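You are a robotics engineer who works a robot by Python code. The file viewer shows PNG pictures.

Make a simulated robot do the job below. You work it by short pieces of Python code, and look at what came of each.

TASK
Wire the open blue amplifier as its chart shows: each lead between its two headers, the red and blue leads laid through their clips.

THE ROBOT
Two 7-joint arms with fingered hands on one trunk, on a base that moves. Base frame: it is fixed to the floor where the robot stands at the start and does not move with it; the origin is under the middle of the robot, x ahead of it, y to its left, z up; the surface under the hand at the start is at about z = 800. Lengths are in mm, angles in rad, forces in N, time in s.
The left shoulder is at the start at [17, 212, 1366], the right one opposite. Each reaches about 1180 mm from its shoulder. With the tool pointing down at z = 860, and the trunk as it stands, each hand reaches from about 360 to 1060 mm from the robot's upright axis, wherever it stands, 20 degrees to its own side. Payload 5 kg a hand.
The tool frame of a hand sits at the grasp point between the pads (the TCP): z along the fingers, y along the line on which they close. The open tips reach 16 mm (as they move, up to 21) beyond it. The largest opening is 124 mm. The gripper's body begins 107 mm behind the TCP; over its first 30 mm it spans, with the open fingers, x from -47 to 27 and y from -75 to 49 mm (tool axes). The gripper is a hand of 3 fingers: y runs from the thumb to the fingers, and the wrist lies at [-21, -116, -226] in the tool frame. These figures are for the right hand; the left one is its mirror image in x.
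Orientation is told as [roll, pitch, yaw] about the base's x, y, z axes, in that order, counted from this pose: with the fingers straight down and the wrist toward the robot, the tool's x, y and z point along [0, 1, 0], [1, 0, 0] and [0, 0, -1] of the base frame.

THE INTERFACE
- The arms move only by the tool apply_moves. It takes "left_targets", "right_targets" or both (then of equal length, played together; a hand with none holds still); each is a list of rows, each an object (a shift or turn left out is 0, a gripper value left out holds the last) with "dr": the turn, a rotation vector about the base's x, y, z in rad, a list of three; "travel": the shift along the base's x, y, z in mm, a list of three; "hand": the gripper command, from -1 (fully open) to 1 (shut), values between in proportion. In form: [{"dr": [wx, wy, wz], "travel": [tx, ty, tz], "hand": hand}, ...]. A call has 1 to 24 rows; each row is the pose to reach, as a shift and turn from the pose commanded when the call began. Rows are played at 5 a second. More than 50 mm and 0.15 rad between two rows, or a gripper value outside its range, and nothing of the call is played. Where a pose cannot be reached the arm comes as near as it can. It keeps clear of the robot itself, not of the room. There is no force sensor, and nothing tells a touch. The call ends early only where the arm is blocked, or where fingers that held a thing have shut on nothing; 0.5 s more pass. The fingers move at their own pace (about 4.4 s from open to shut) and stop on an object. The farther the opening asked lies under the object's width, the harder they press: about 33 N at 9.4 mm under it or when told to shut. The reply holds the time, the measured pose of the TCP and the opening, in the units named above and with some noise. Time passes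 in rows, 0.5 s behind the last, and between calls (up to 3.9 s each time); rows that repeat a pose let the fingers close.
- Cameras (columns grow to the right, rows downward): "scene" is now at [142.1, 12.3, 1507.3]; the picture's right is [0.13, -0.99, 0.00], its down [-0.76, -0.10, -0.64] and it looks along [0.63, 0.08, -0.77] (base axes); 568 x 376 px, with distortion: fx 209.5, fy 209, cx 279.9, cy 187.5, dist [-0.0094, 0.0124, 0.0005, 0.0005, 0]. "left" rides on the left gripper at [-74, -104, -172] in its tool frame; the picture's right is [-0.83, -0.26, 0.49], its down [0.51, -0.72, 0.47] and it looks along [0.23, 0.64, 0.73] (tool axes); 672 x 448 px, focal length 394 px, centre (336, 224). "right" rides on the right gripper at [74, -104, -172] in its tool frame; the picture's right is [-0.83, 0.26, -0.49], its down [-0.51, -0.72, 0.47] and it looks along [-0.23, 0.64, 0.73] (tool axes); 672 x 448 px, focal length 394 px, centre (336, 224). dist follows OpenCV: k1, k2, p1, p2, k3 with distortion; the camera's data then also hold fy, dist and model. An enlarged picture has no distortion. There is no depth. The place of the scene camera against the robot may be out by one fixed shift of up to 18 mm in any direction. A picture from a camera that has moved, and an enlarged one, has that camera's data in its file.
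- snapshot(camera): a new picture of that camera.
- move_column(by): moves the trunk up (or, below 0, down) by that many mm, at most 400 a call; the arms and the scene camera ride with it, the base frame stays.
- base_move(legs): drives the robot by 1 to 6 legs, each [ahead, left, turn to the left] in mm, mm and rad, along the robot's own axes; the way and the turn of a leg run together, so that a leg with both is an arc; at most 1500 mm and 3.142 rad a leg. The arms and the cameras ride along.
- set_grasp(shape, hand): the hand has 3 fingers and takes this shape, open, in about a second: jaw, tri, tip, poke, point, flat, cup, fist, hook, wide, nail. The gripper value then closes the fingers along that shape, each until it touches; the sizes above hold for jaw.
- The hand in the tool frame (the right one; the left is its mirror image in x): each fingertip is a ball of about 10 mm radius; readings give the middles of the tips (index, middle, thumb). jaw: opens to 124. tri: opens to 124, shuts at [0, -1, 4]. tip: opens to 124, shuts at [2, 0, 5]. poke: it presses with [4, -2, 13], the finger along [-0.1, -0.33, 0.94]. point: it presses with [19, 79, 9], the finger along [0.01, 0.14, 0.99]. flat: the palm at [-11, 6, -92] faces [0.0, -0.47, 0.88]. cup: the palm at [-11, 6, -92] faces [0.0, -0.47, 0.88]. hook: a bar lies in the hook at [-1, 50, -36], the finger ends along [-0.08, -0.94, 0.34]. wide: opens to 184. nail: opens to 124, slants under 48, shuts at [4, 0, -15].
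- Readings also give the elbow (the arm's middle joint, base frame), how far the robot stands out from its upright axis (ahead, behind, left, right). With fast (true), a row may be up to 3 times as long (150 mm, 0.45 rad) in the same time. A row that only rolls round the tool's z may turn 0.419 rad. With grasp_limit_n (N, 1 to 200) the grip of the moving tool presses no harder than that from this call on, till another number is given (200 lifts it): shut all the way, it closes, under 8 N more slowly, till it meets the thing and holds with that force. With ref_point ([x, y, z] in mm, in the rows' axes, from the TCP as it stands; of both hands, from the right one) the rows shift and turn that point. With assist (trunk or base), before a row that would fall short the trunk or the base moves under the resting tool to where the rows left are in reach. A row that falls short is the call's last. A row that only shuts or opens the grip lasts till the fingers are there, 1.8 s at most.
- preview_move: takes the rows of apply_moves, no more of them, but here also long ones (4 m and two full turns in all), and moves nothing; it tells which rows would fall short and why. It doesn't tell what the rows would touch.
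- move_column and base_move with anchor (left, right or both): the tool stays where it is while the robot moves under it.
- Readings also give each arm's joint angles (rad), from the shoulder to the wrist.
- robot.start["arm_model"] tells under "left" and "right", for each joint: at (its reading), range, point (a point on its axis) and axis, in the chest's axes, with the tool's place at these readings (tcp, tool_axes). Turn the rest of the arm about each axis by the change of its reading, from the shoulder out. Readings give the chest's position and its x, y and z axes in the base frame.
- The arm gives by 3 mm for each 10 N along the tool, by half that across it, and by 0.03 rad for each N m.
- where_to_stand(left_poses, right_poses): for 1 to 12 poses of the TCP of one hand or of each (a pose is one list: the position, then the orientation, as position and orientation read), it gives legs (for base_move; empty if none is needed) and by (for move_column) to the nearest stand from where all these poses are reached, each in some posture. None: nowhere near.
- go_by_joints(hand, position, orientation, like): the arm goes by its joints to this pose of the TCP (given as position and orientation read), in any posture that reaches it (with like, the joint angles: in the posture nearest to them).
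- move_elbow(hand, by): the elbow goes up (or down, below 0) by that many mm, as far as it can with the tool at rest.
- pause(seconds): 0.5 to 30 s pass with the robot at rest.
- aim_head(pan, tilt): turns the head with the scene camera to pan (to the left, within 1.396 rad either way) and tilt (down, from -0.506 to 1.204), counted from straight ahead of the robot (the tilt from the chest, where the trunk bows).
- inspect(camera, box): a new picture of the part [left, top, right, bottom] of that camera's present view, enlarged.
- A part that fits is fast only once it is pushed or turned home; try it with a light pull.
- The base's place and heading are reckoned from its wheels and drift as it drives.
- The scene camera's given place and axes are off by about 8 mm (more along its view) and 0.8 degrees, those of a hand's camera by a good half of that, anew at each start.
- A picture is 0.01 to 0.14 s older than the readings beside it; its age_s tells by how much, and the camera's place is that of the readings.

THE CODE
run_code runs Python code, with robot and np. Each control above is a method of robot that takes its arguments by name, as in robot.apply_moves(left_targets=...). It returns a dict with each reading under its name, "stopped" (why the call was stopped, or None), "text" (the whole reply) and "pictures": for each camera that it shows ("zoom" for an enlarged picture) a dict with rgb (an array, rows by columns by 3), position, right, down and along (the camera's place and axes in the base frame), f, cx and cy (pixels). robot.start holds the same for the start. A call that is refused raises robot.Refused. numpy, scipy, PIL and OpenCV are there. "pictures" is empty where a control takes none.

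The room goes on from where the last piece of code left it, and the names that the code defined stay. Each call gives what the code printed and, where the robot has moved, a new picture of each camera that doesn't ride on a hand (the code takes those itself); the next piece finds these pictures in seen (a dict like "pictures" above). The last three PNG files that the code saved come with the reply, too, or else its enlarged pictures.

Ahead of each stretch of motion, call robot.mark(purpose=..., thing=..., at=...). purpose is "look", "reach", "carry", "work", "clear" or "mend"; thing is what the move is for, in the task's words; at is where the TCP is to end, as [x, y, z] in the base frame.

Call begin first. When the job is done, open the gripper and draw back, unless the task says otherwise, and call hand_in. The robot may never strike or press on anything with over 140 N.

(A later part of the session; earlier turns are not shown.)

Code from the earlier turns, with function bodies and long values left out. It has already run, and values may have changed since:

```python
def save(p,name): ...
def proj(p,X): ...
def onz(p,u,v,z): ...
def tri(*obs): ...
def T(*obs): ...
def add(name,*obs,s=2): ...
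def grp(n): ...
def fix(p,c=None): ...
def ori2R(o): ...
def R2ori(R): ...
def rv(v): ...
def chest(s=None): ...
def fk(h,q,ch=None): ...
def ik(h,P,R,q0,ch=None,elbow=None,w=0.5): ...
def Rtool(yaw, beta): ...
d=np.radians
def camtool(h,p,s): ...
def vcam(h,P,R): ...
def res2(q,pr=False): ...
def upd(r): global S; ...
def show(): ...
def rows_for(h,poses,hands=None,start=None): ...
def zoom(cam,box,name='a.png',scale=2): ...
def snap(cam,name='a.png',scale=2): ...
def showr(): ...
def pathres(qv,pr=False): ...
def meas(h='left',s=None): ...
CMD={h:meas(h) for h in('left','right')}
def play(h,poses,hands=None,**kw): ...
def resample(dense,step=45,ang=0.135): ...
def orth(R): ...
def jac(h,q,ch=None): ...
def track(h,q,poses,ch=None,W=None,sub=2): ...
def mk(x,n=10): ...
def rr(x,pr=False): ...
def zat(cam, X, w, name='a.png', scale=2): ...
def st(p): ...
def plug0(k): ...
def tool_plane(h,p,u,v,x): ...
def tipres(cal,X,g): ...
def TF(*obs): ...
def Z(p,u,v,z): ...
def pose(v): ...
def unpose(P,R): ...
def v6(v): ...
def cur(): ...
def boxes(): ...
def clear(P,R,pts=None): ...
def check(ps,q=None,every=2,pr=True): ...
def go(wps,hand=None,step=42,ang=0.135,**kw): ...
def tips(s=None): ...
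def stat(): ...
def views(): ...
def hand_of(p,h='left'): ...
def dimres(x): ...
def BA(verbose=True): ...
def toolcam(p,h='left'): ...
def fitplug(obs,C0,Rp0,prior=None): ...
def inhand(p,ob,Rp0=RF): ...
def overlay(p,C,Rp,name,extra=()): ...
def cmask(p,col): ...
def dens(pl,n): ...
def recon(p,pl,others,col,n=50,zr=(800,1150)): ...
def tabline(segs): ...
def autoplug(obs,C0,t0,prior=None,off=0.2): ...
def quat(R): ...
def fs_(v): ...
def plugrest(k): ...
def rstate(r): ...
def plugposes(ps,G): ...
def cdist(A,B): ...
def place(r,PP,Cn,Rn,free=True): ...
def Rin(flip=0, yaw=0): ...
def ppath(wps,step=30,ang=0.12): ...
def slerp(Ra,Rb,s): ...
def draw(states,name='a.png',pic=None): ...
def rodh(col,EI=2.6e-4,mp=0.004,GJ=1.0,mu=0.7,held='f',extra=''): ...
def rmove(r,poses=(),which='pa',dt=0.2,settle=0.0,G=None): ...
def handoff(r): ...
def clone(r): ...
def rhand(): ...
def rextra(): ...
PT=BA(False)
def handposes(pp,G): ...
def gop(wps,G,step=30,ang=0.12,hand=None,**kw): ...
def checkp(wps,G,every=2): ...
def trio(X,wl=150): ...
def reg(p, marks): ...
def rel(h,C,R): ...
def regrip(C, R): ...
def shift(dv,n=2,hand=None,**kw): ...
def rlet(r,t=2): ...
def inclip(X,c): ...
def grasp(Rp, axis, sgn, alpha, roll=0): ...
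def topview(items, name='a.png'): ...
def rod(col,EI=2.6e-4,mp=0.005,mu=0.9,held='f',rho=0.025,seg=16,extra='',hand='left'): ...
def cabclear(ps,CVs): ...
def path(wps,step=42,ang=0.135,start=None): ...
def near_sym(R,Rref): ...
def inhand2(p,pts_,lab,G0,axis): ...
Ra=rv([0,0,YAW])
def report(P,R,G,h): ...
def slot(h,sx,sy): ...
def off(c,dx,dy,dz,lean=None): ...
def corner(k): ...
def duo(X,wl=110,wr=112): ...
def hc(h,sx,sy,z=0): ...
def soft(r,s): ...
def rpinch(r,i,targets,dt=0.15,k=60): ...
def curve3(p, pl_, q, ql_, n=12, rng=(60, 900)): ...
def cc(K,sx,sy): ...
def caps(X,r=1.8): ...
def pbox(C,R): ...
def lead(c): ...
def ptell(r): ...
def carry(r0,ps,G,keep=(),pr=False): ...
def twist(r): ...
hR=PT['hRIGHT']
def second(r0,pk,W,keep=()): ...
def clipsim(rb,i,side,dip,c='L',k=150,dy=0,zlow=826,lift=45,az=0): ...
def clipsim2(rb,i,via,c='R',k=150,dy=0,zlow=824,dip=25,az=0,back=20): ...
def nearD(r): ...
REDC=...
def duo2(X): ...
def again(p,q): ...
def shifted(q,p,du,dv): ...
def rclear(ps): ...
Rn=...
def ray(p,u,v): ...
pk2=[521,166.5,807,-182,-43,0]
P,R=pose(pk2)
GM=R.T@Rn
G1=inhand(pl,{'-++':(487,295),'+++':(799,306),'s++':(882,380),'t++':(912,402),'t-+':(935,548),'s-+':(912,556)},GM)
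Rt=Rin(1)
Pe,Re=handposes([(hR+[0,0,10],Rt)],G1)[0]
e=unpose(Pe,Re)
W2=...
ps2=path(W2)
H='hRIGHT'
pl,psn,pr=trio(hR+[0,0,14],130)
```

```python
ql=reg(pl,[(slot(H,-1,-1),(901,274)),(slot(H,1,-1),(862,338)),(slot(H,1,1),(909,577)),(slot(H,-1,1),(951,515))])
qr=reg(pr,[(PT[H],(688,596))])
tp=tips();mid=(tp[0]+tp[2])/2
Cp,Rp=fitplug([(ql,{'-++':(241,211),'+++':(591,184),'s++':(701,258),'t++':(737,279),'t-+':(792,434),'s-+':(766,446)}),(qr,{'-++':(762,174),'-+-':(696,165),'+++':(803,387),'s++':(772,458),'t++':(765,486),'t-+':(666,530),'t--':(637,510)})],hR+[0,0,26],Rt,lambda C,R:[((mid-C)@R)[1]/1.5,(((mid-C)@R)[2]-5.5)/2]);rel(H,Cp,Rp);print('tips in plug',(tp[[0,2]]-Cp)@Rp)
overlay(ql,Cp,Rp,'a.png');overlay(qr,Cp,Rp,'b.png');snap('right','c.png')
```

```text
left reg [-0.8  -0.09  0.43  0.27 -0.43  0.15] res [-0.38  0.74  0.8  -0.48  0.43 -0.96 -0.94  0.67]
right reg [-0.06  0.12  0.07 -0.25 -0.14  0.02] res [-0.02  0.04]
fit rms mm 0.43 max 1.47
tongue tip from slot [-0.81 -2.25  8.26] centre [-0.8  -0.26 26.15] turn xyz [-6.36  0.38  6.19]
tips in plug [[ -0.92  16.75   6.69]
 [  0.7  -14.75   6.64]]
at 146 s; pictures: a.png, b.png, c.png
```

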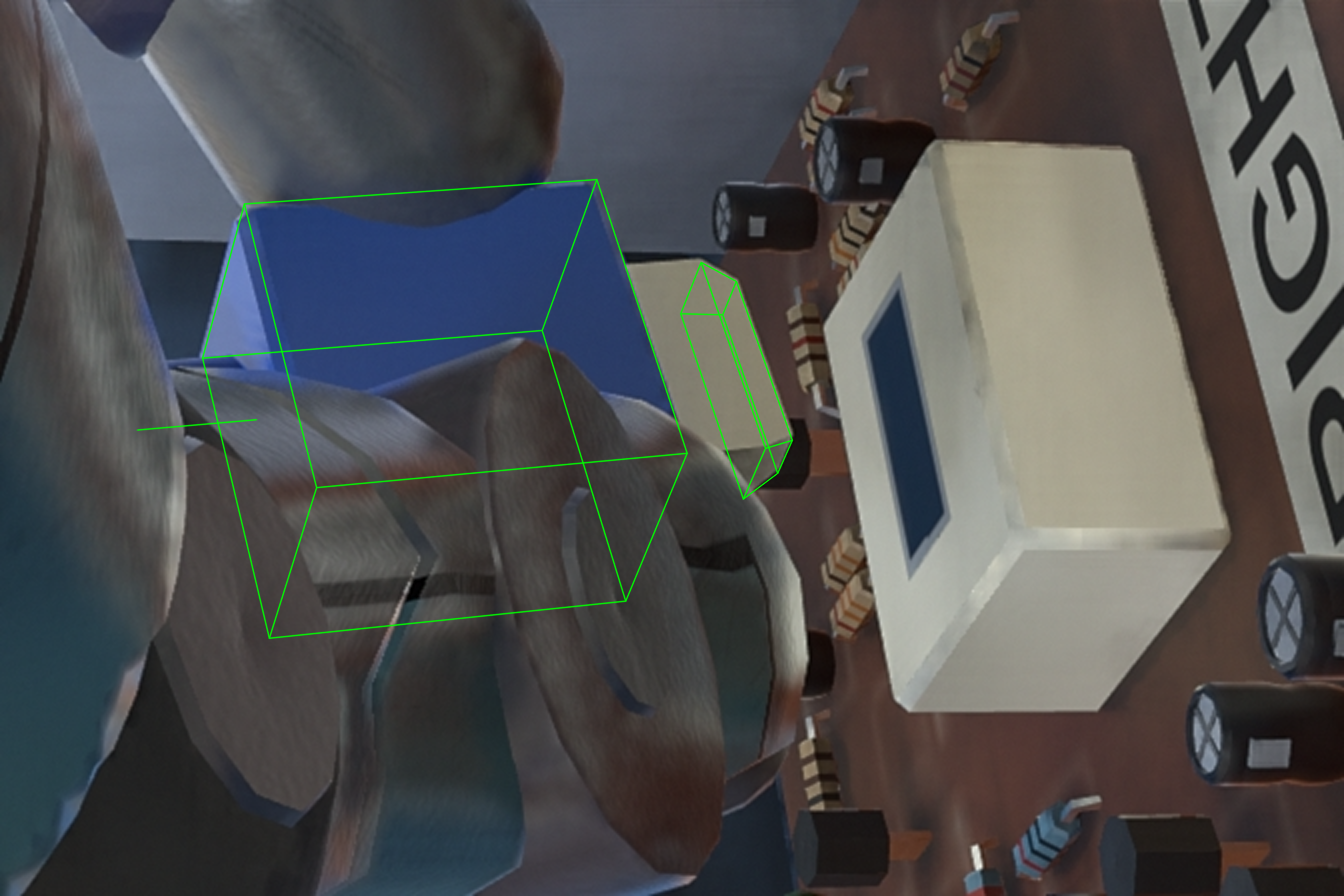

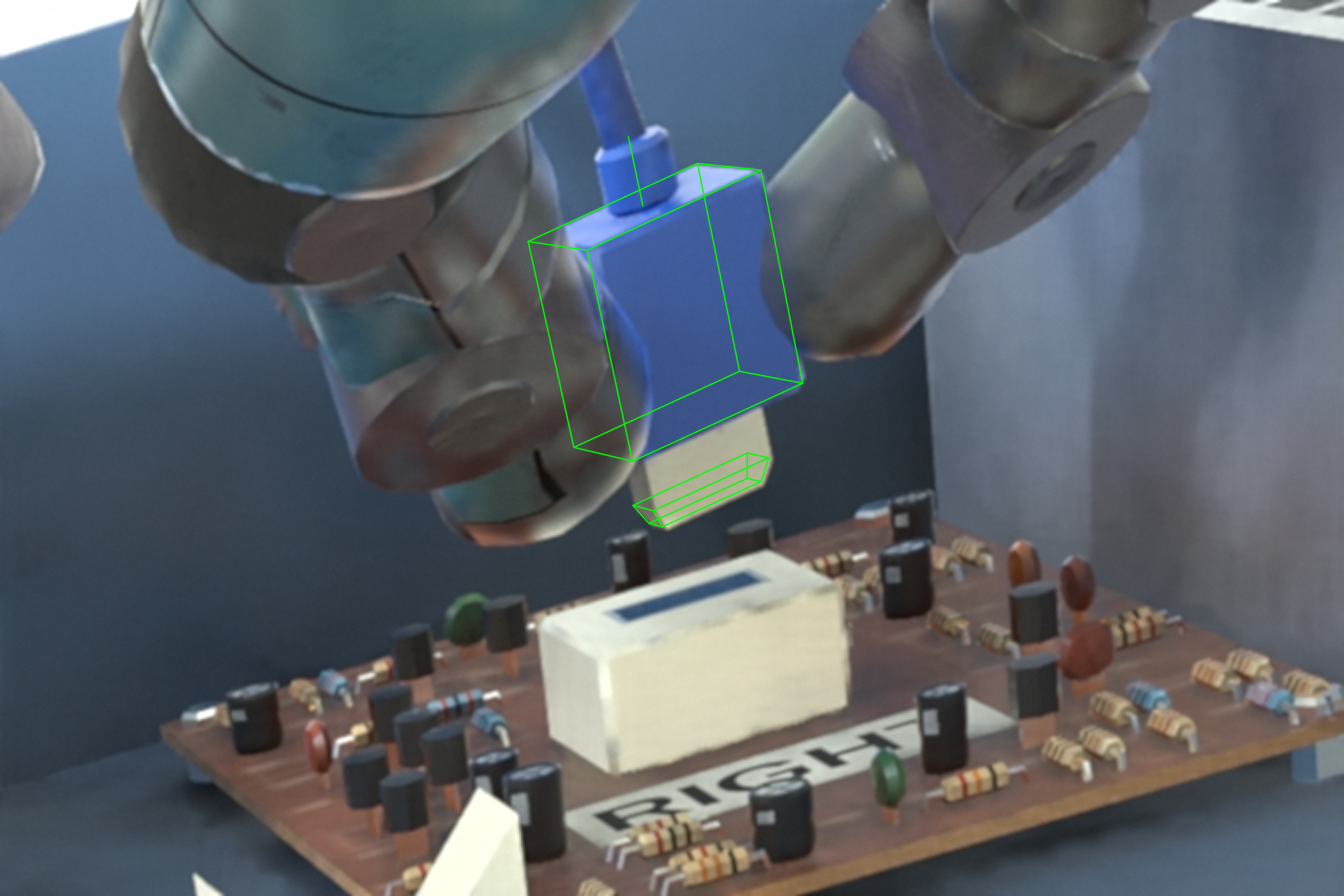

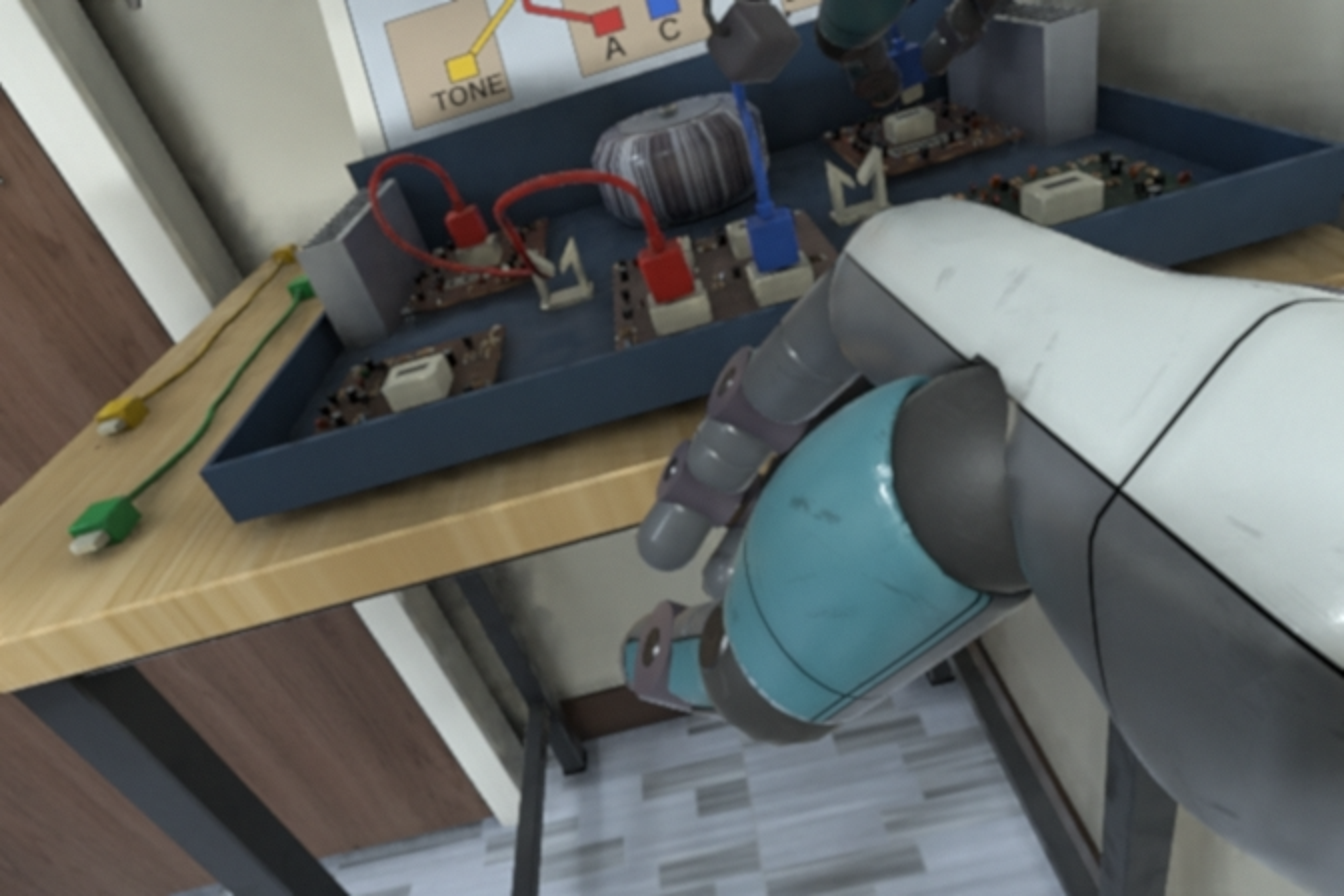

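```python
GC=regrip(Cp,Rp);Rt2=Ra@rv(d(np.array([-1.5,0,1.0])))@Ra.T@Rt;Ct=hR+[0,0,1.5]-Rt2@[18,0,0]
Pe,Re=handposes([(Ct-[0,0,9.5],Rt2)],GC)[0];print(unpose(Pe,Re),'camera',Pe+Re@[-74,-104,-172]);print(((Pe+np.array([[-4,35,-43],[16,35,-45],[-2,24,-12]])@Re.T)-hR)@Ra)
gop([(Ct,Rt2)],GC,step=5,ang=0.06)
pl,pr=duo(hR+[0,0,14],130)
```

```text
[ 736.88 -283.63  838.98  -86.     46.93   -5.09] camera [ 557.44 -176.63  899.4 ]
[[-41.48 -31.03  41.7 ]
 [-29.29 -30.37  57.67]
 [-17.19 -21.85  21.41]]
t 147.4 None cmd [ 736.88 -283.63  848.48  -86.     46.93   -5.09] meas [ 737.4  -283.81  847.5   -85.9    46.7    -5.02] w 18.4 tips [[-2.5, 16.2, 3.2], [12.5, -1.6, -72.0], [-4.2, -16.6, 3.0]] q [1.29, -0.028, -1.806, 1.419, 0.07, -0.728, 0.356] elb [544.6, 262.6, 1143.4]
at 148 s; pictures: scene, a.png, c.png
```

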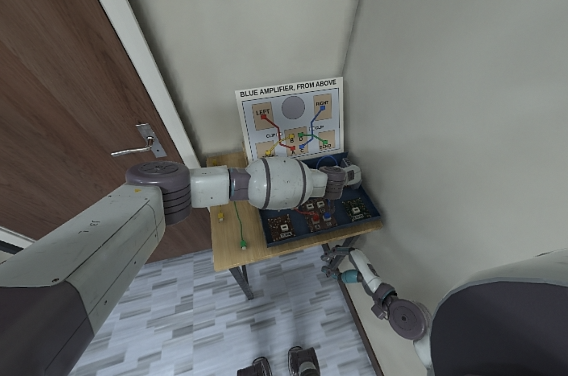

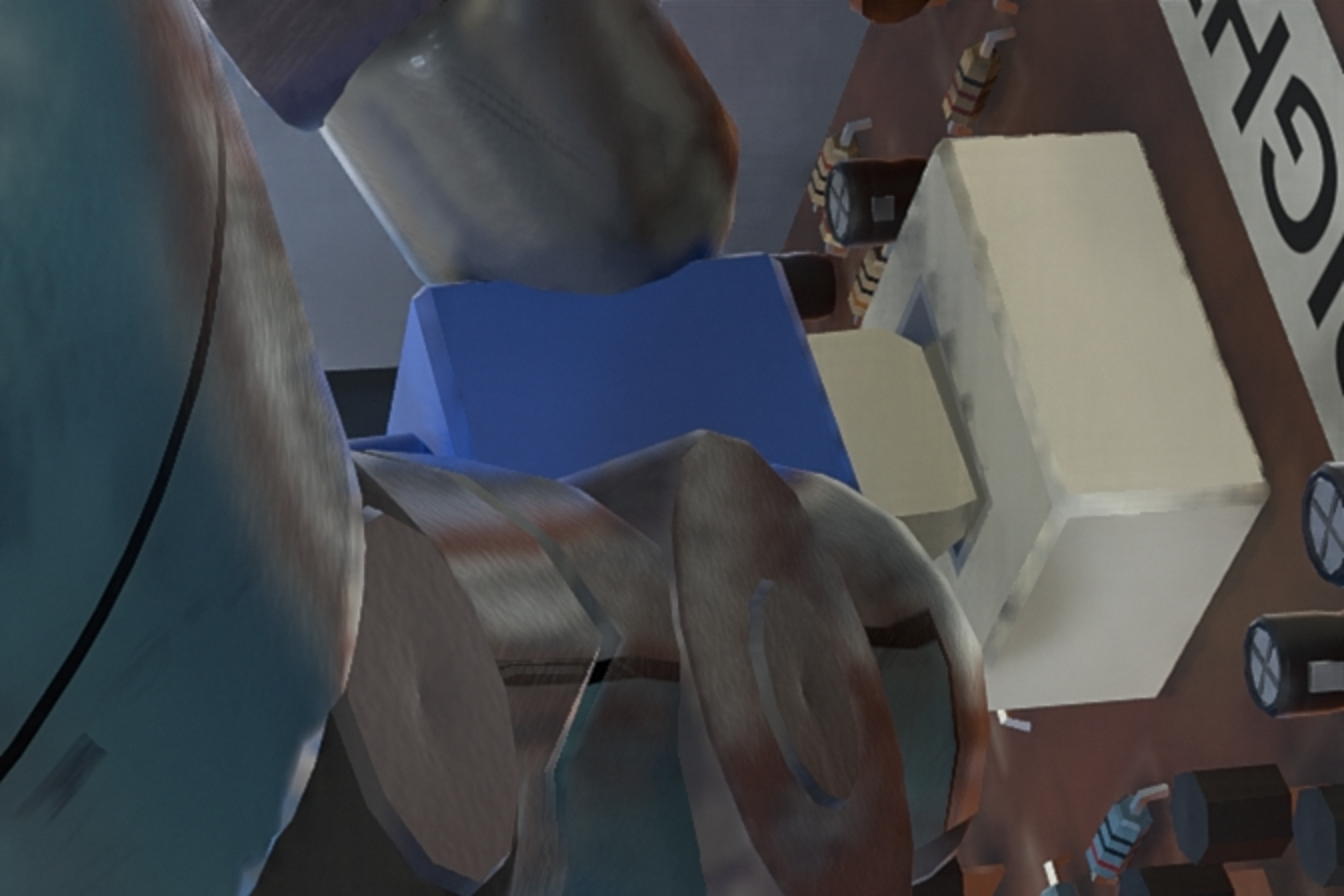

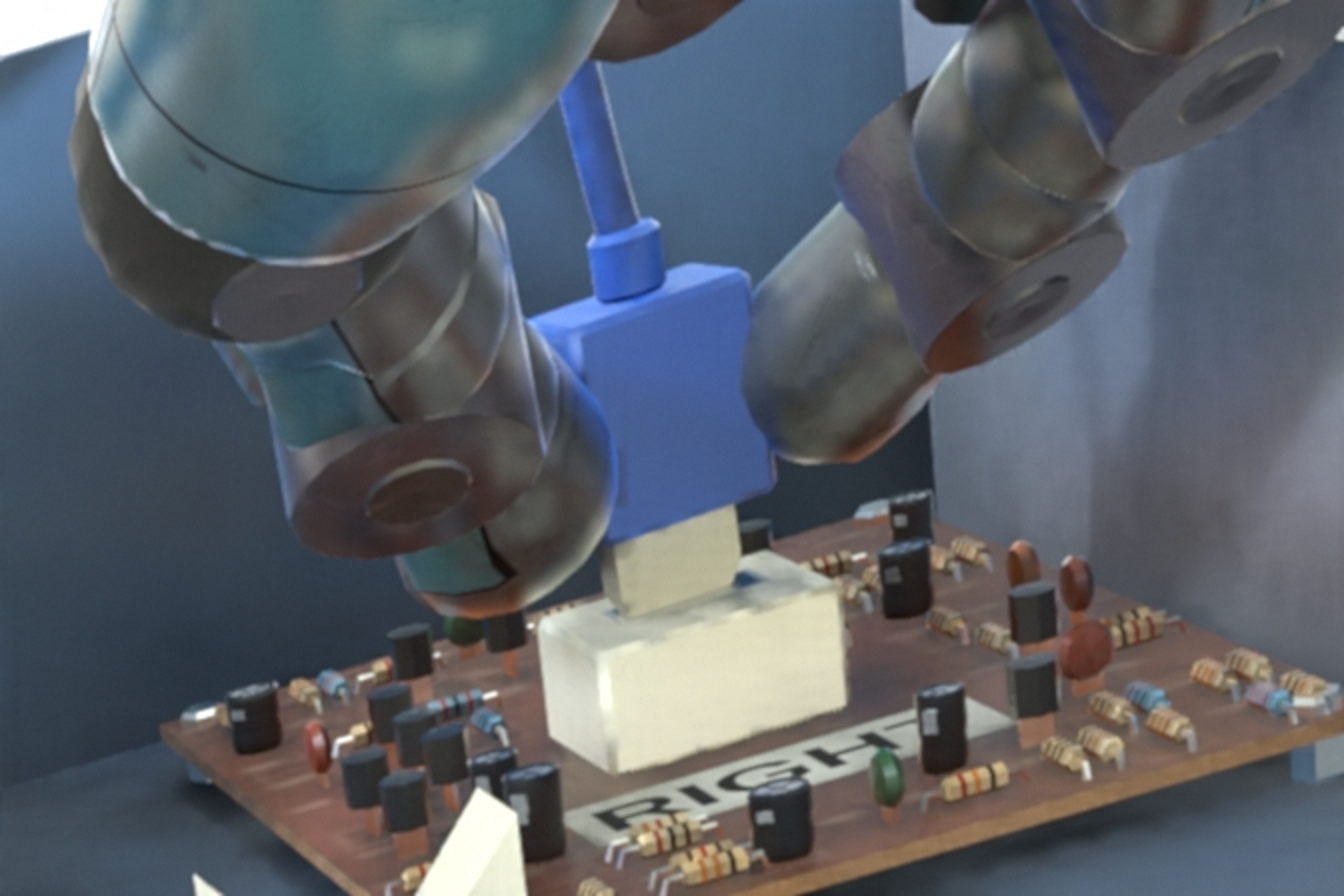

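```python
ql=reg(pl,[(slot(H,-1,-1),(922,274)),(slot(H,1,1),(957,578)),(slot(H,-1,1),(992,503))]);qr=again(pr,qr)
tp=tips();mid=(tp[0]+tp[2])/2
Cp,Rp=fitplug([(ql,{'-++':(420,290),'+++':(772,254),'s++':(882,329),'t++':(920,346),'t-+':(976,500),'s-+':(948,512)}),(qr,{'-++':(746,271),'-+-':(686,263),'+++':(774,486),'s++':(740,558),'t++':(733,584),'t-+':(631,618)})],hR+[0,0,20],Rt);tip,e=rel(H,Cp,Rp);print('tips in plug',(tp[[0,2]]-Cp)@Rp)
if np.abs(tip[:2]).max()<2 and np.abs(e).max()<4:
    c0=cur().copy();dx,dy=-tip[0],-tip[1]
    ps=[pose(off(c0,dx+ex,dy,-z)) for ex,z in((0,0),(0,2),(0,4.5),(0.8,7))]
    robot.mark(purpose='work',thing='blue lead plug into header RIGHT',at=list(ps[-1][0]))
    play('left',ps,[None]*4);stat();pl,pr=duo(hR+[0,0,14],130)
```

```text
left reg [-0.27 -0.74  1.03  0.63 -0.29 -0.18] res [-0.32  1.93  0.49 -2.25 -0.22  0.24]
fit rms mm 0.13 max 0.29
tongue tip from slot [-0.27  1.33  0.23] centre [ 0.44  2.12 18.2 ] turn xyz [-2.43  2.36  4.08]
tips in plug [[  0.46  16.83   7.32]
 [  2.11 -15.92   5.48]]
at 148 s; pictures: none, as the robot has not moved
```

```python
GC=regrip(Cp,Rp);Rt2=Ra@rv(d(np.array([-1.0,0.5,1.2])))@Ra.T@Rt;Ct=hR+[0,0,0.5]-Rt2@[18,0,0]
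ps=handposes([(Ct+Ra@[ex,0,-z],Rt2) for ex,z in((0,0),(0,2),(0,4.5),(0.6,7))],GC)
robot.mark(purpose='work',thing='blue lead plug into header RIGHT',at=list(ps[-1][0]))
play('left',ps,[None]*4);stat();pl,pr=duo(hR+[0,0,14],130)
```

```text
t 148.8 None cmd [ 737.18 -285.23  841.62  -90.46   48.8    -2.94] meas [ 736.11 -285.46  846.08  -90.36   48.66   -3.12] w 18.9 tips [[-4.9, 14.7, 4.1], [12.5, -3.0, -71.1], [-3.0, -17.5, 3.1]] q [1.251, -0.023, -1.775, 1.407, 0.066, -0.693, 0.248] elb [538.5, 263.7, 1132.4]
at 149 s; pictures: scene, a.png, c.png
```

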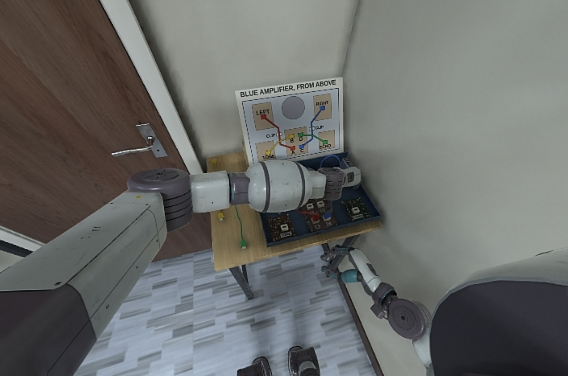

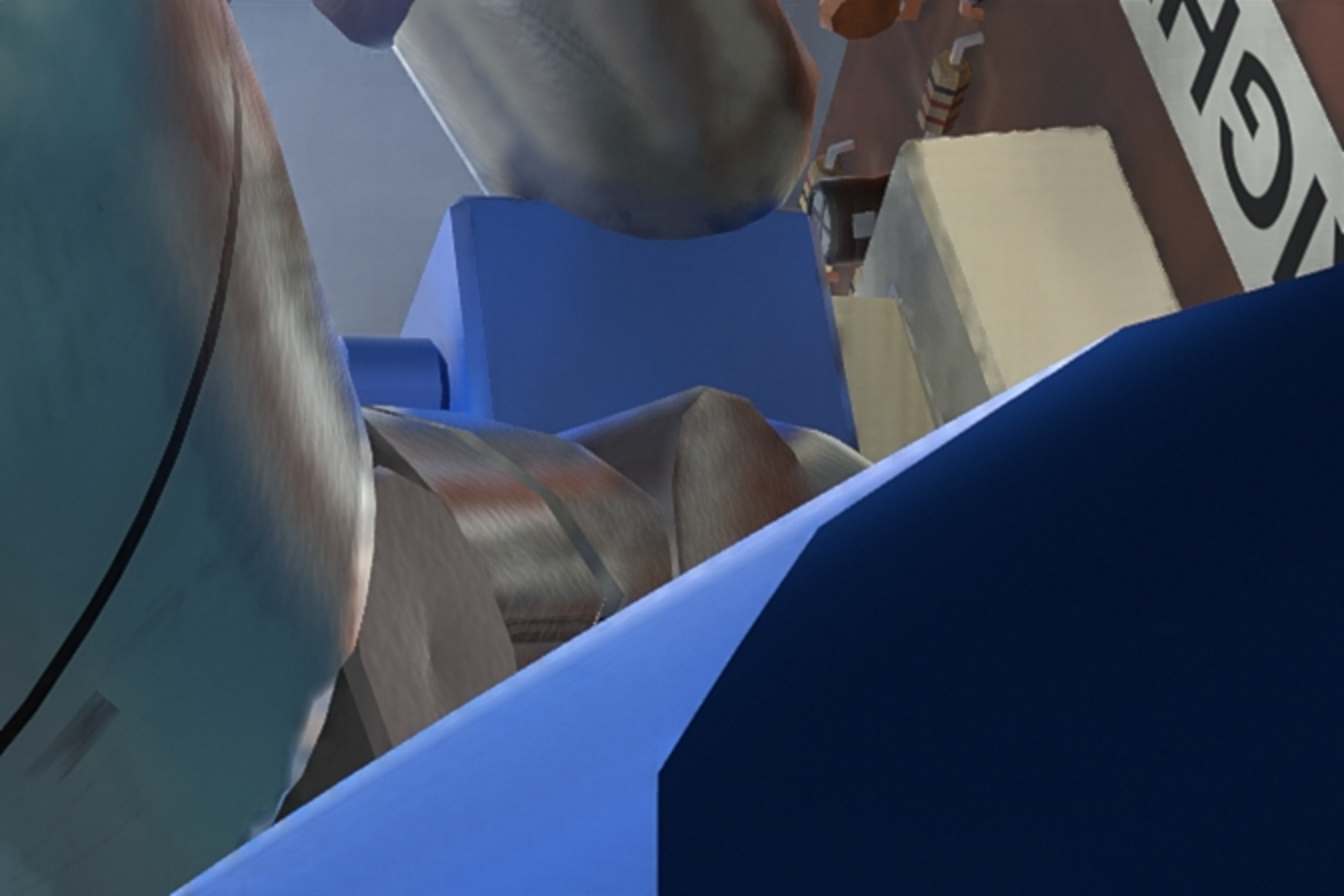

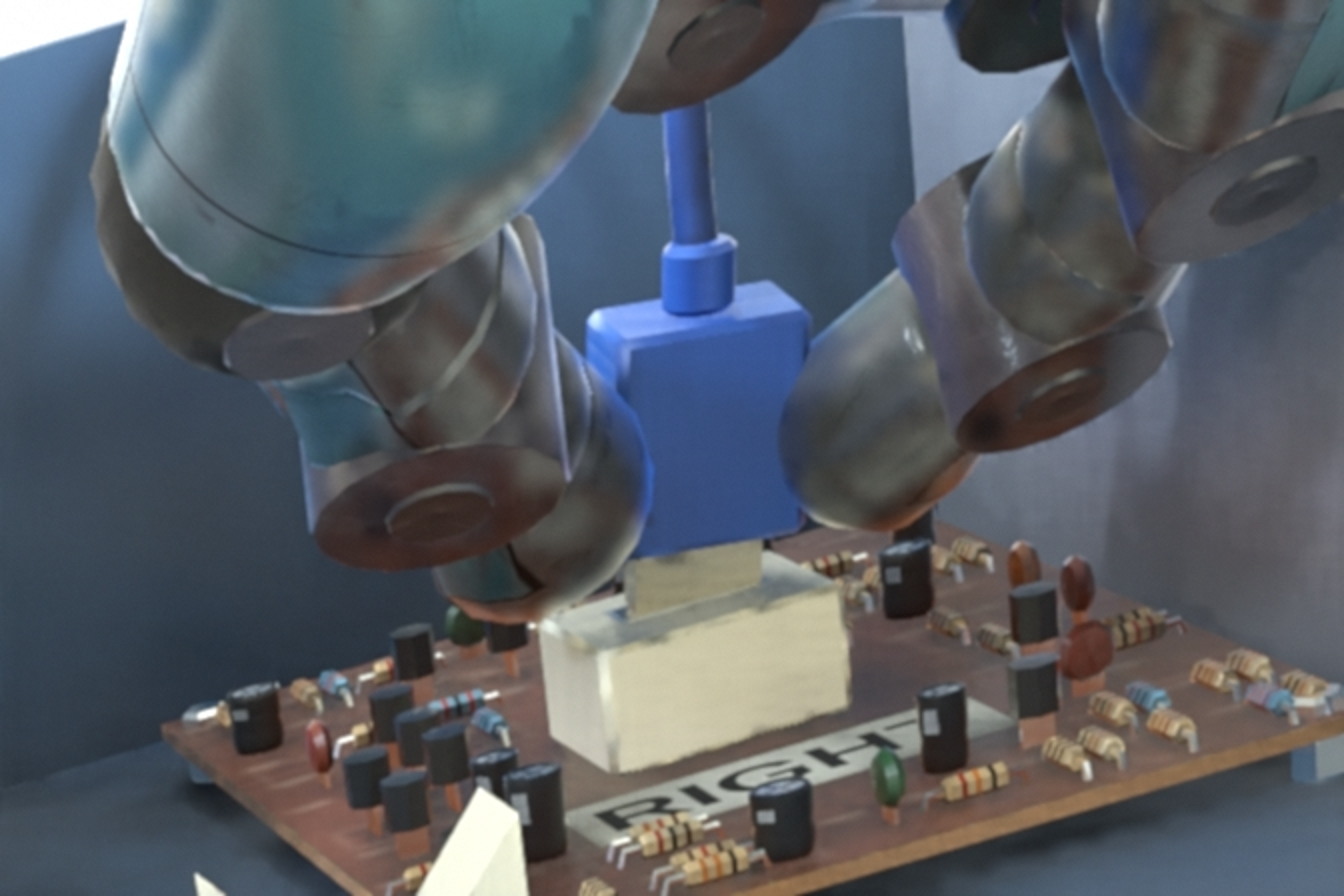

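```python
ql=reg(pl,[(hc(H,-1,-1),(908,144)),(hc(H,-1,-1,-11.8),(1100,128))]);qr=again(pr,qr)
tp=tips()
Cp,Rp=fitplug([(ql,{'-++':(458,200),'+++':(803,214),'r++':(812,295)}),(qr,{'-++':(809,316),'-+-':(768,281),'---':(590,315),'--+':(624,345),'+++':(802,529)})],hR+[0,0,20],Rt,lambda C,R:list((Ra.T@(C+R@[15,0,0]-PT[H]))[:2]/0.4));tip,e=rel(H,Cp,Rp);print('tips in plug',(tp[[0,2]]-Cp)@Rp)
overlay(ql,Cp,Rp,'a.png');overlay(qr,Cp,Rp,'b.png')
```

```text
left reg [-0.9   0.26 -0.63 -0.26 -0.45  0.11] res [-2.37  0.09  2.25 -0.05]
fit rms mm 0.28 max 0.77
tongue tip from slot [ 0.14 -0.21 -2.  ] centre [-1.14 -1.94 15.87] turn xyz [ 5.68 -3.91 -3.75]
tips in plug [[ -0.38  13.76   6.69]
 [  2.02 -18.41   5.86]]
at 149 s; pictures: a.png, b.png
```

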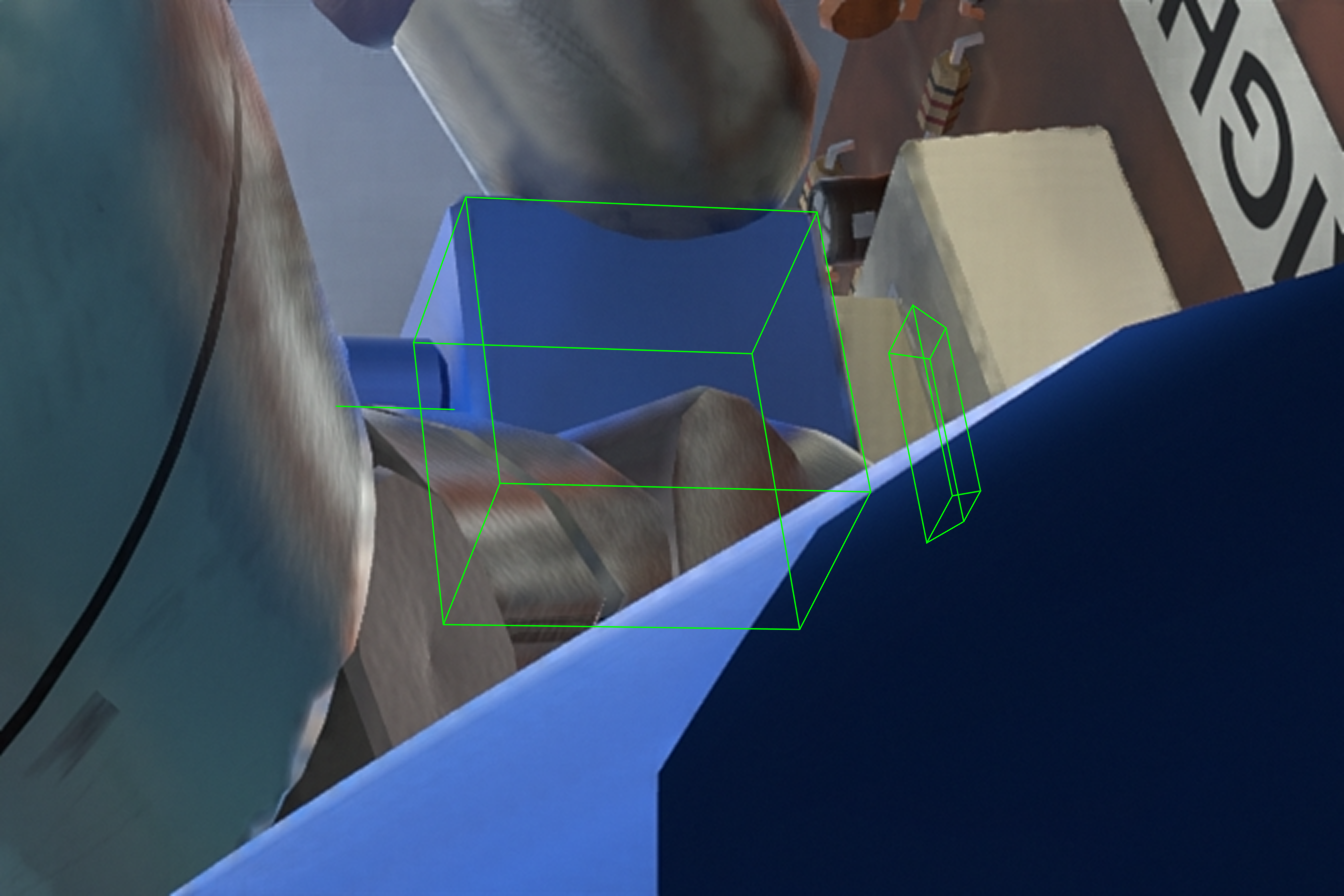

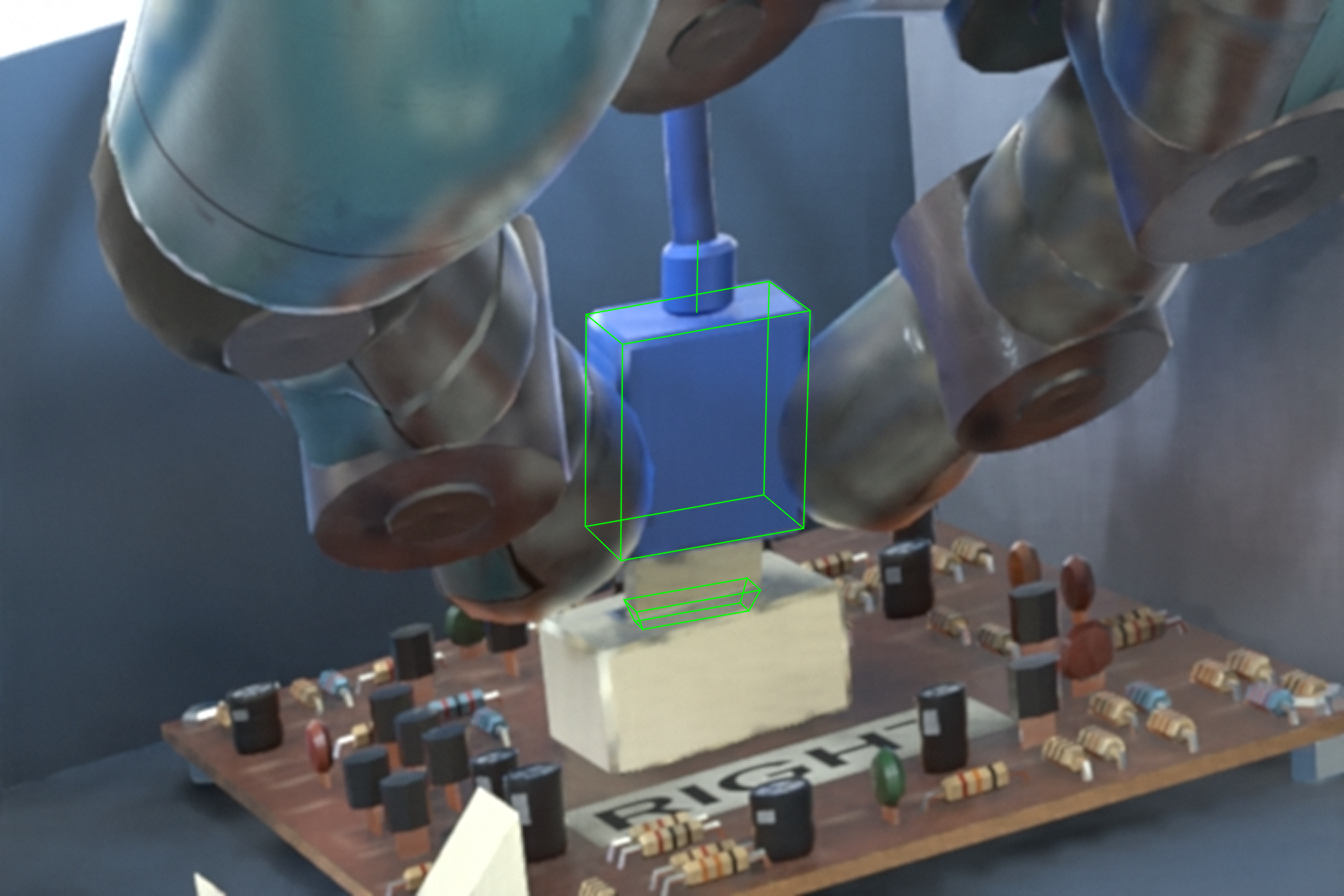

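```python
def turnabout(X,e,dv,s=1):
    P,R=CMD['left'];Q=Ra@rv(d(np.array(e,float)*s))@Ra.T;return X+Q@(P-X)+Ra@np.array(dv,float),Q@R
X=hR+[0,0,-6]
ps=[turnabout(X,[-4.5,2.5,3.5],[0.2,0.2,0],.6),turnabout(X,[-4.5,2.5,3.5],[0.6,0.5,-1]),turnabout(X,[-4.5,2.5,3.5],[0.9,0.5,-3])]
play('left',ps,[None]*3);stat();pl,pr=duo(hR+[0,0,14],130)
```

```text
t 149.8 None cmd [ 738.81 -283.45  838.74  -82.14   46.14   -9.47] meas [ 736.77 -284.62  844.6   -82.27   45.99   -9.76] w 17.7 tips [[-2.6, 15.0, 3.8], [12.5, -3.0, -71.1], [-2.9, -16.3, 2.7]] q [1.196, -0.003, -1.717, 1.41, 0.005, -0.688, 0.314] elb [530.4, 273.9, 1113.8]
at 150 s; pictures: scene, a.png, c.png
```

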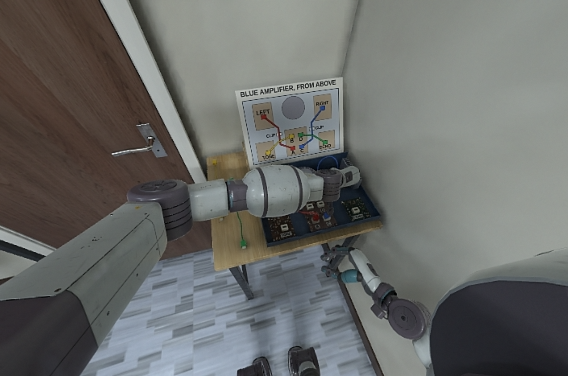

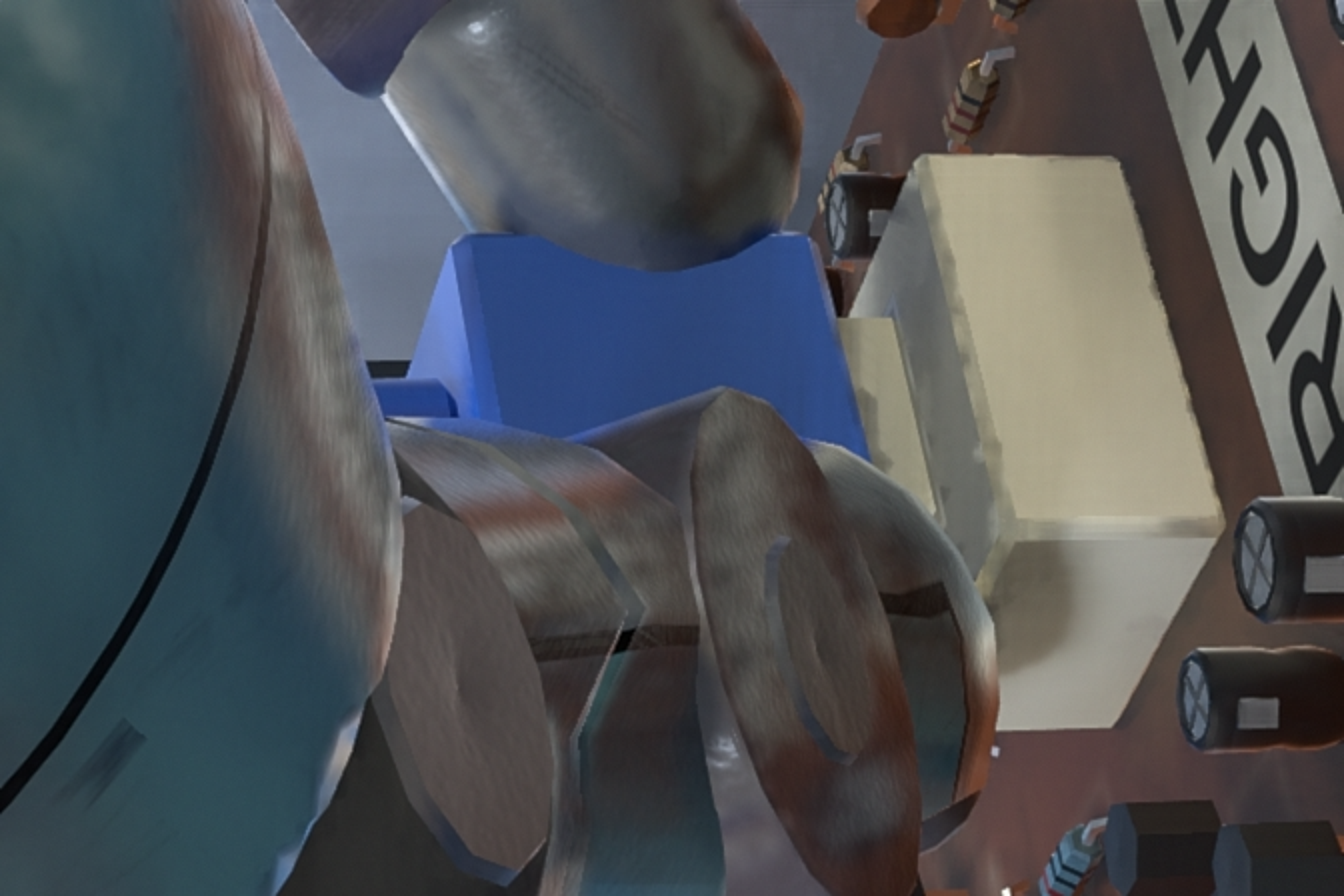

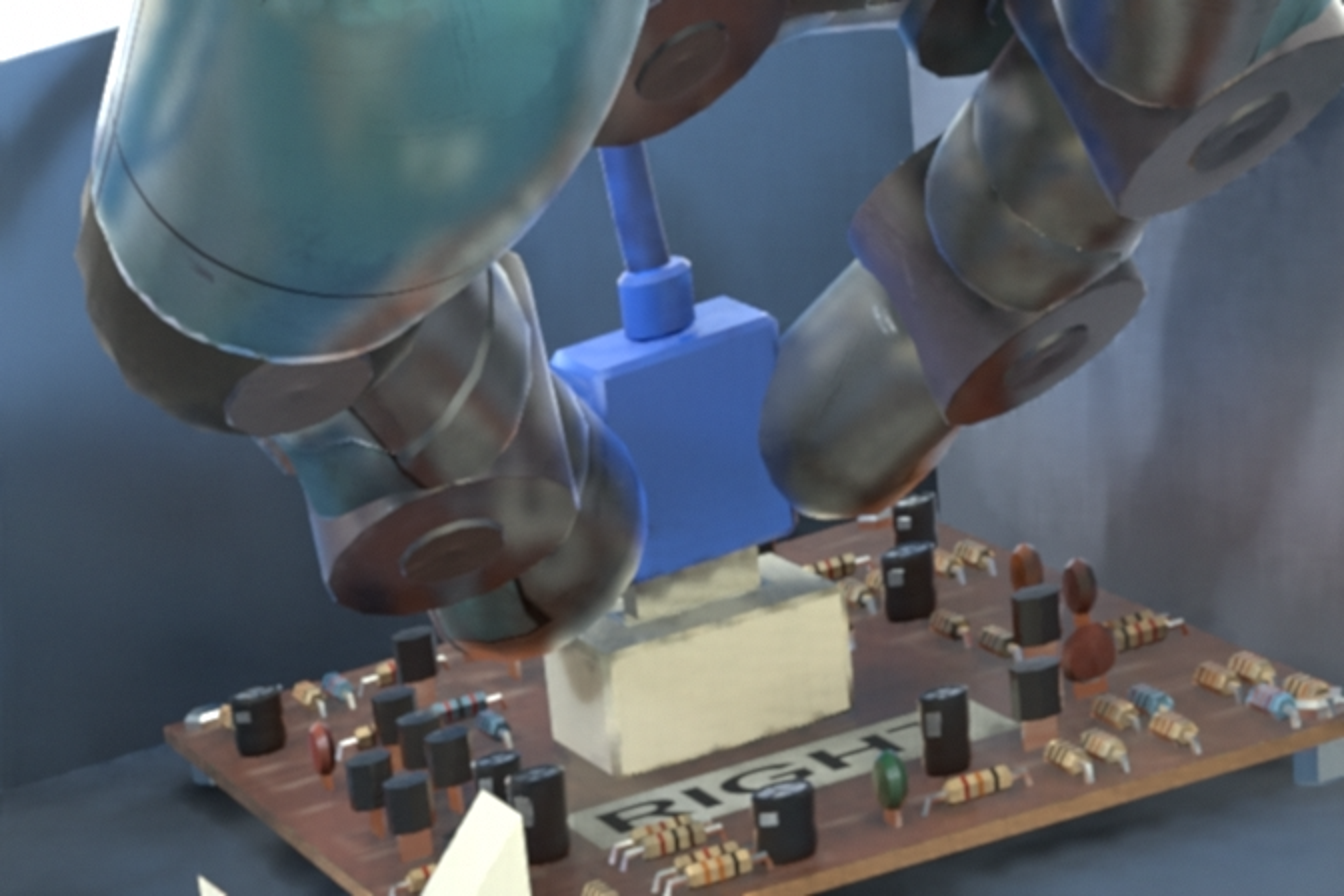

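```python
c0=cur().copy()
ps=[pose(off(c0,dx,0,-z)) for dx,z in((0.7,1.7),(1.2,3.5),(1.4,5.5))]
play('left',ps,[None]*3);stat();pl,pr=duo(hR+[0,0,14],130)
```

```text
t 151.0 None cmd [ 740.21 -283.41  833.24  -82.14   46.14   -9.47] meas [ 737.59 -284.42  838.71  -82.23   46.16   -9.79] w 17.7 tips [[-2.6, 15.0, 3.8], [12.5, -3.0, -71.1], [-2.9, -16.3, 2.7]] q [1.189, -0.007, -1.716, 1.4, -0.002, -0.681, 0.314] elb [524.3, 272.4, 1109.9]
at 151 s; pictures: scene, a.png, c.png
```

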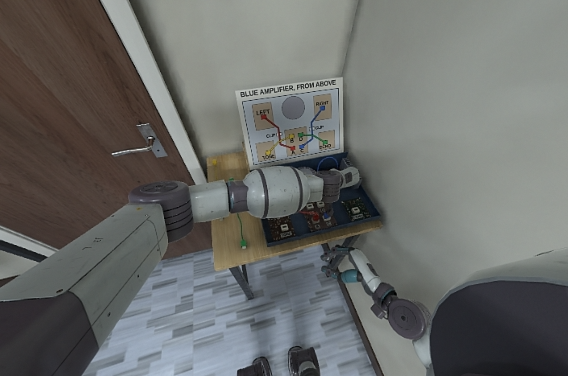

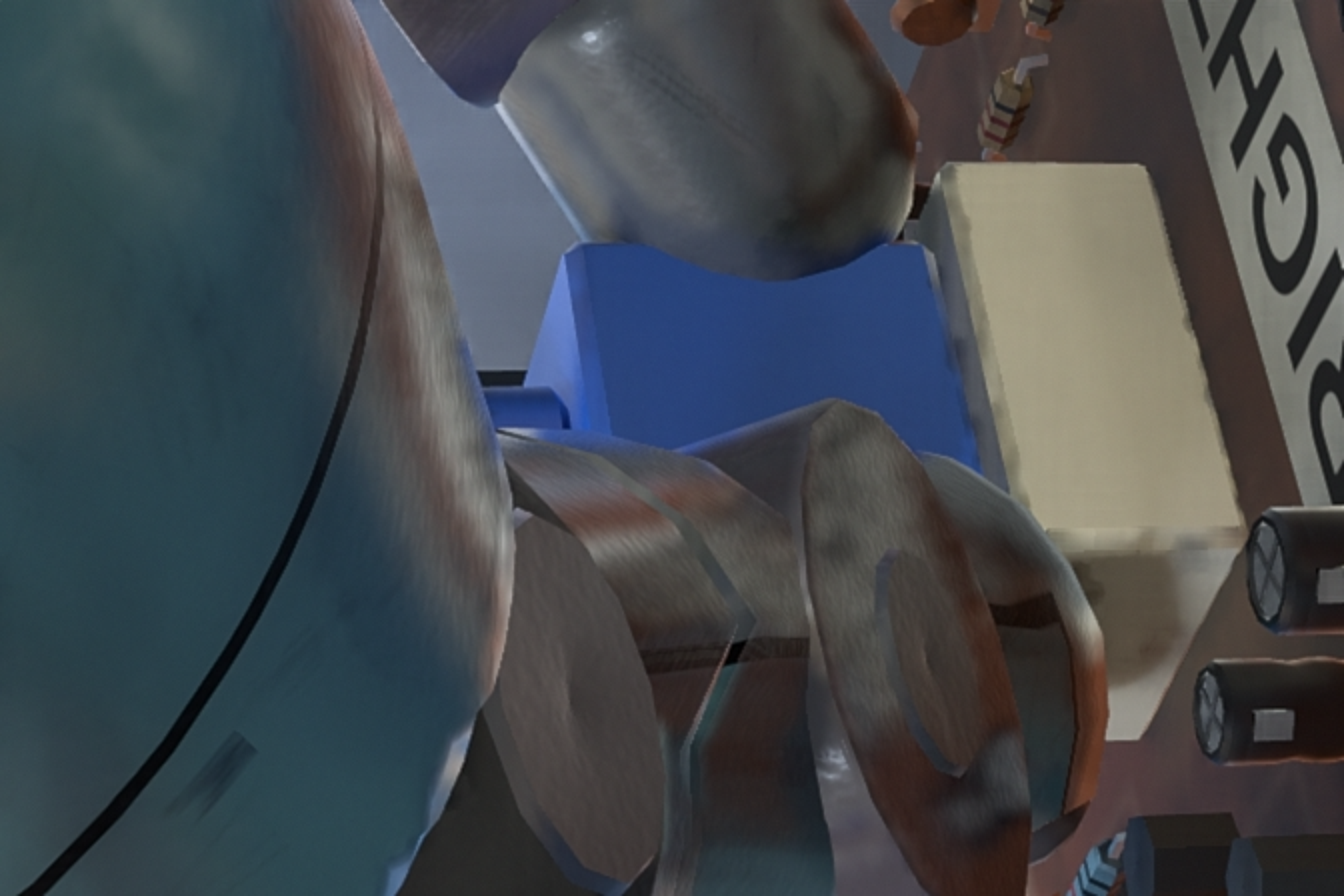

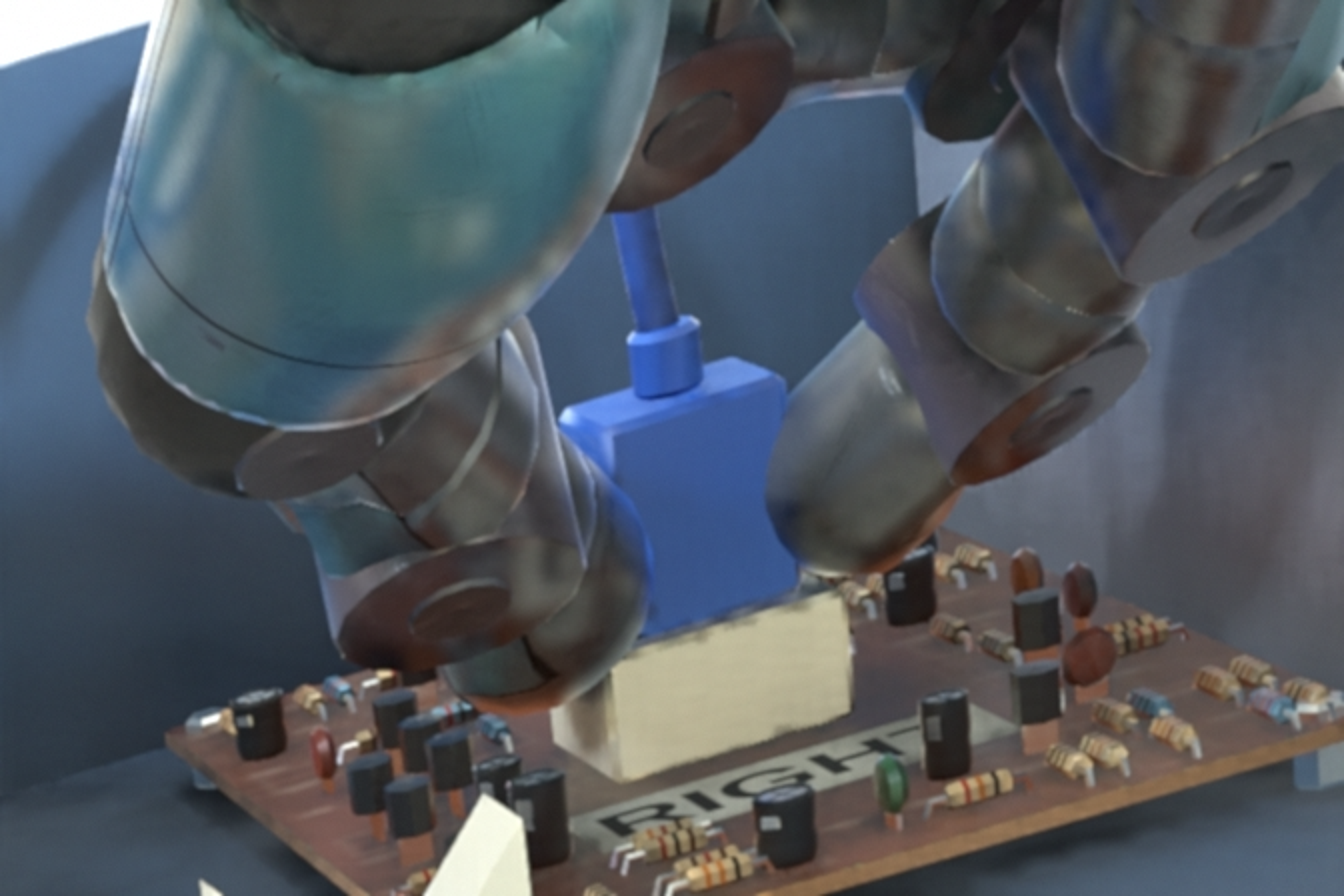

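```python
ql=reg(pl,[(hc(H,-1,-1),(945,166)),(hc(H,-1,-1,-11.8),(1142,165))]);q2=shifted(qr,pr,4,8)
Cp,Rp=fitplug([(ql,{'-++':(572,246),'+++':(925,245)}),(q2,{'-++':(782,380),'-+-':(730,357),'---':(561,412),'--+':(606,438),'+++':(797,590)})],hR+[0,0,12],Rt,lambda C,R:list((Ra.T@(C+R@[15,0,0]-PT[H]))[:2]/0.4));tip,e=rel(H,Cp,Rp)
if tip[2]<-7.4:
    c0=cur().copy()
    ps=[pose(off(c0,dx,0,z)) for dx,z in((-1.5,4),(-3,8))]
    play('left',ps,[None]*2);stat();pl,pr=duo(hR+[0,0,14],130)
```

```text
left reg [-0.43 -0.41 -0.69  0.2  -0.08  0.18] res [-2.53 -0.82  2.49  0.76]
fit rms mm 0.24 max 0.55
tongue tip from slot [ 0.34  0.2  -8.14] centre [-0.26  0.37  9.85] turn xyz [-0.57 -1.9   1.35]
t 151.9 None cmd [ 737.21 -283.5   841.24  -82.14   46.14   -9.47] meas [ 737.28 -284.7   842.1   -82.44   46.08   -9.36] w 17.6 tips [[-4.9, 15.2, 3.6], [12.5, -3.0, -71.1], [-5.4, -15.6, 2.5]] q [1.196, -0.003, -1.716, 1.408, 0.007, -0.688, 0.309] elb [523.8, 274.3, 1109.0]
at 152 s; pictures: scene, a.png, c.png
```

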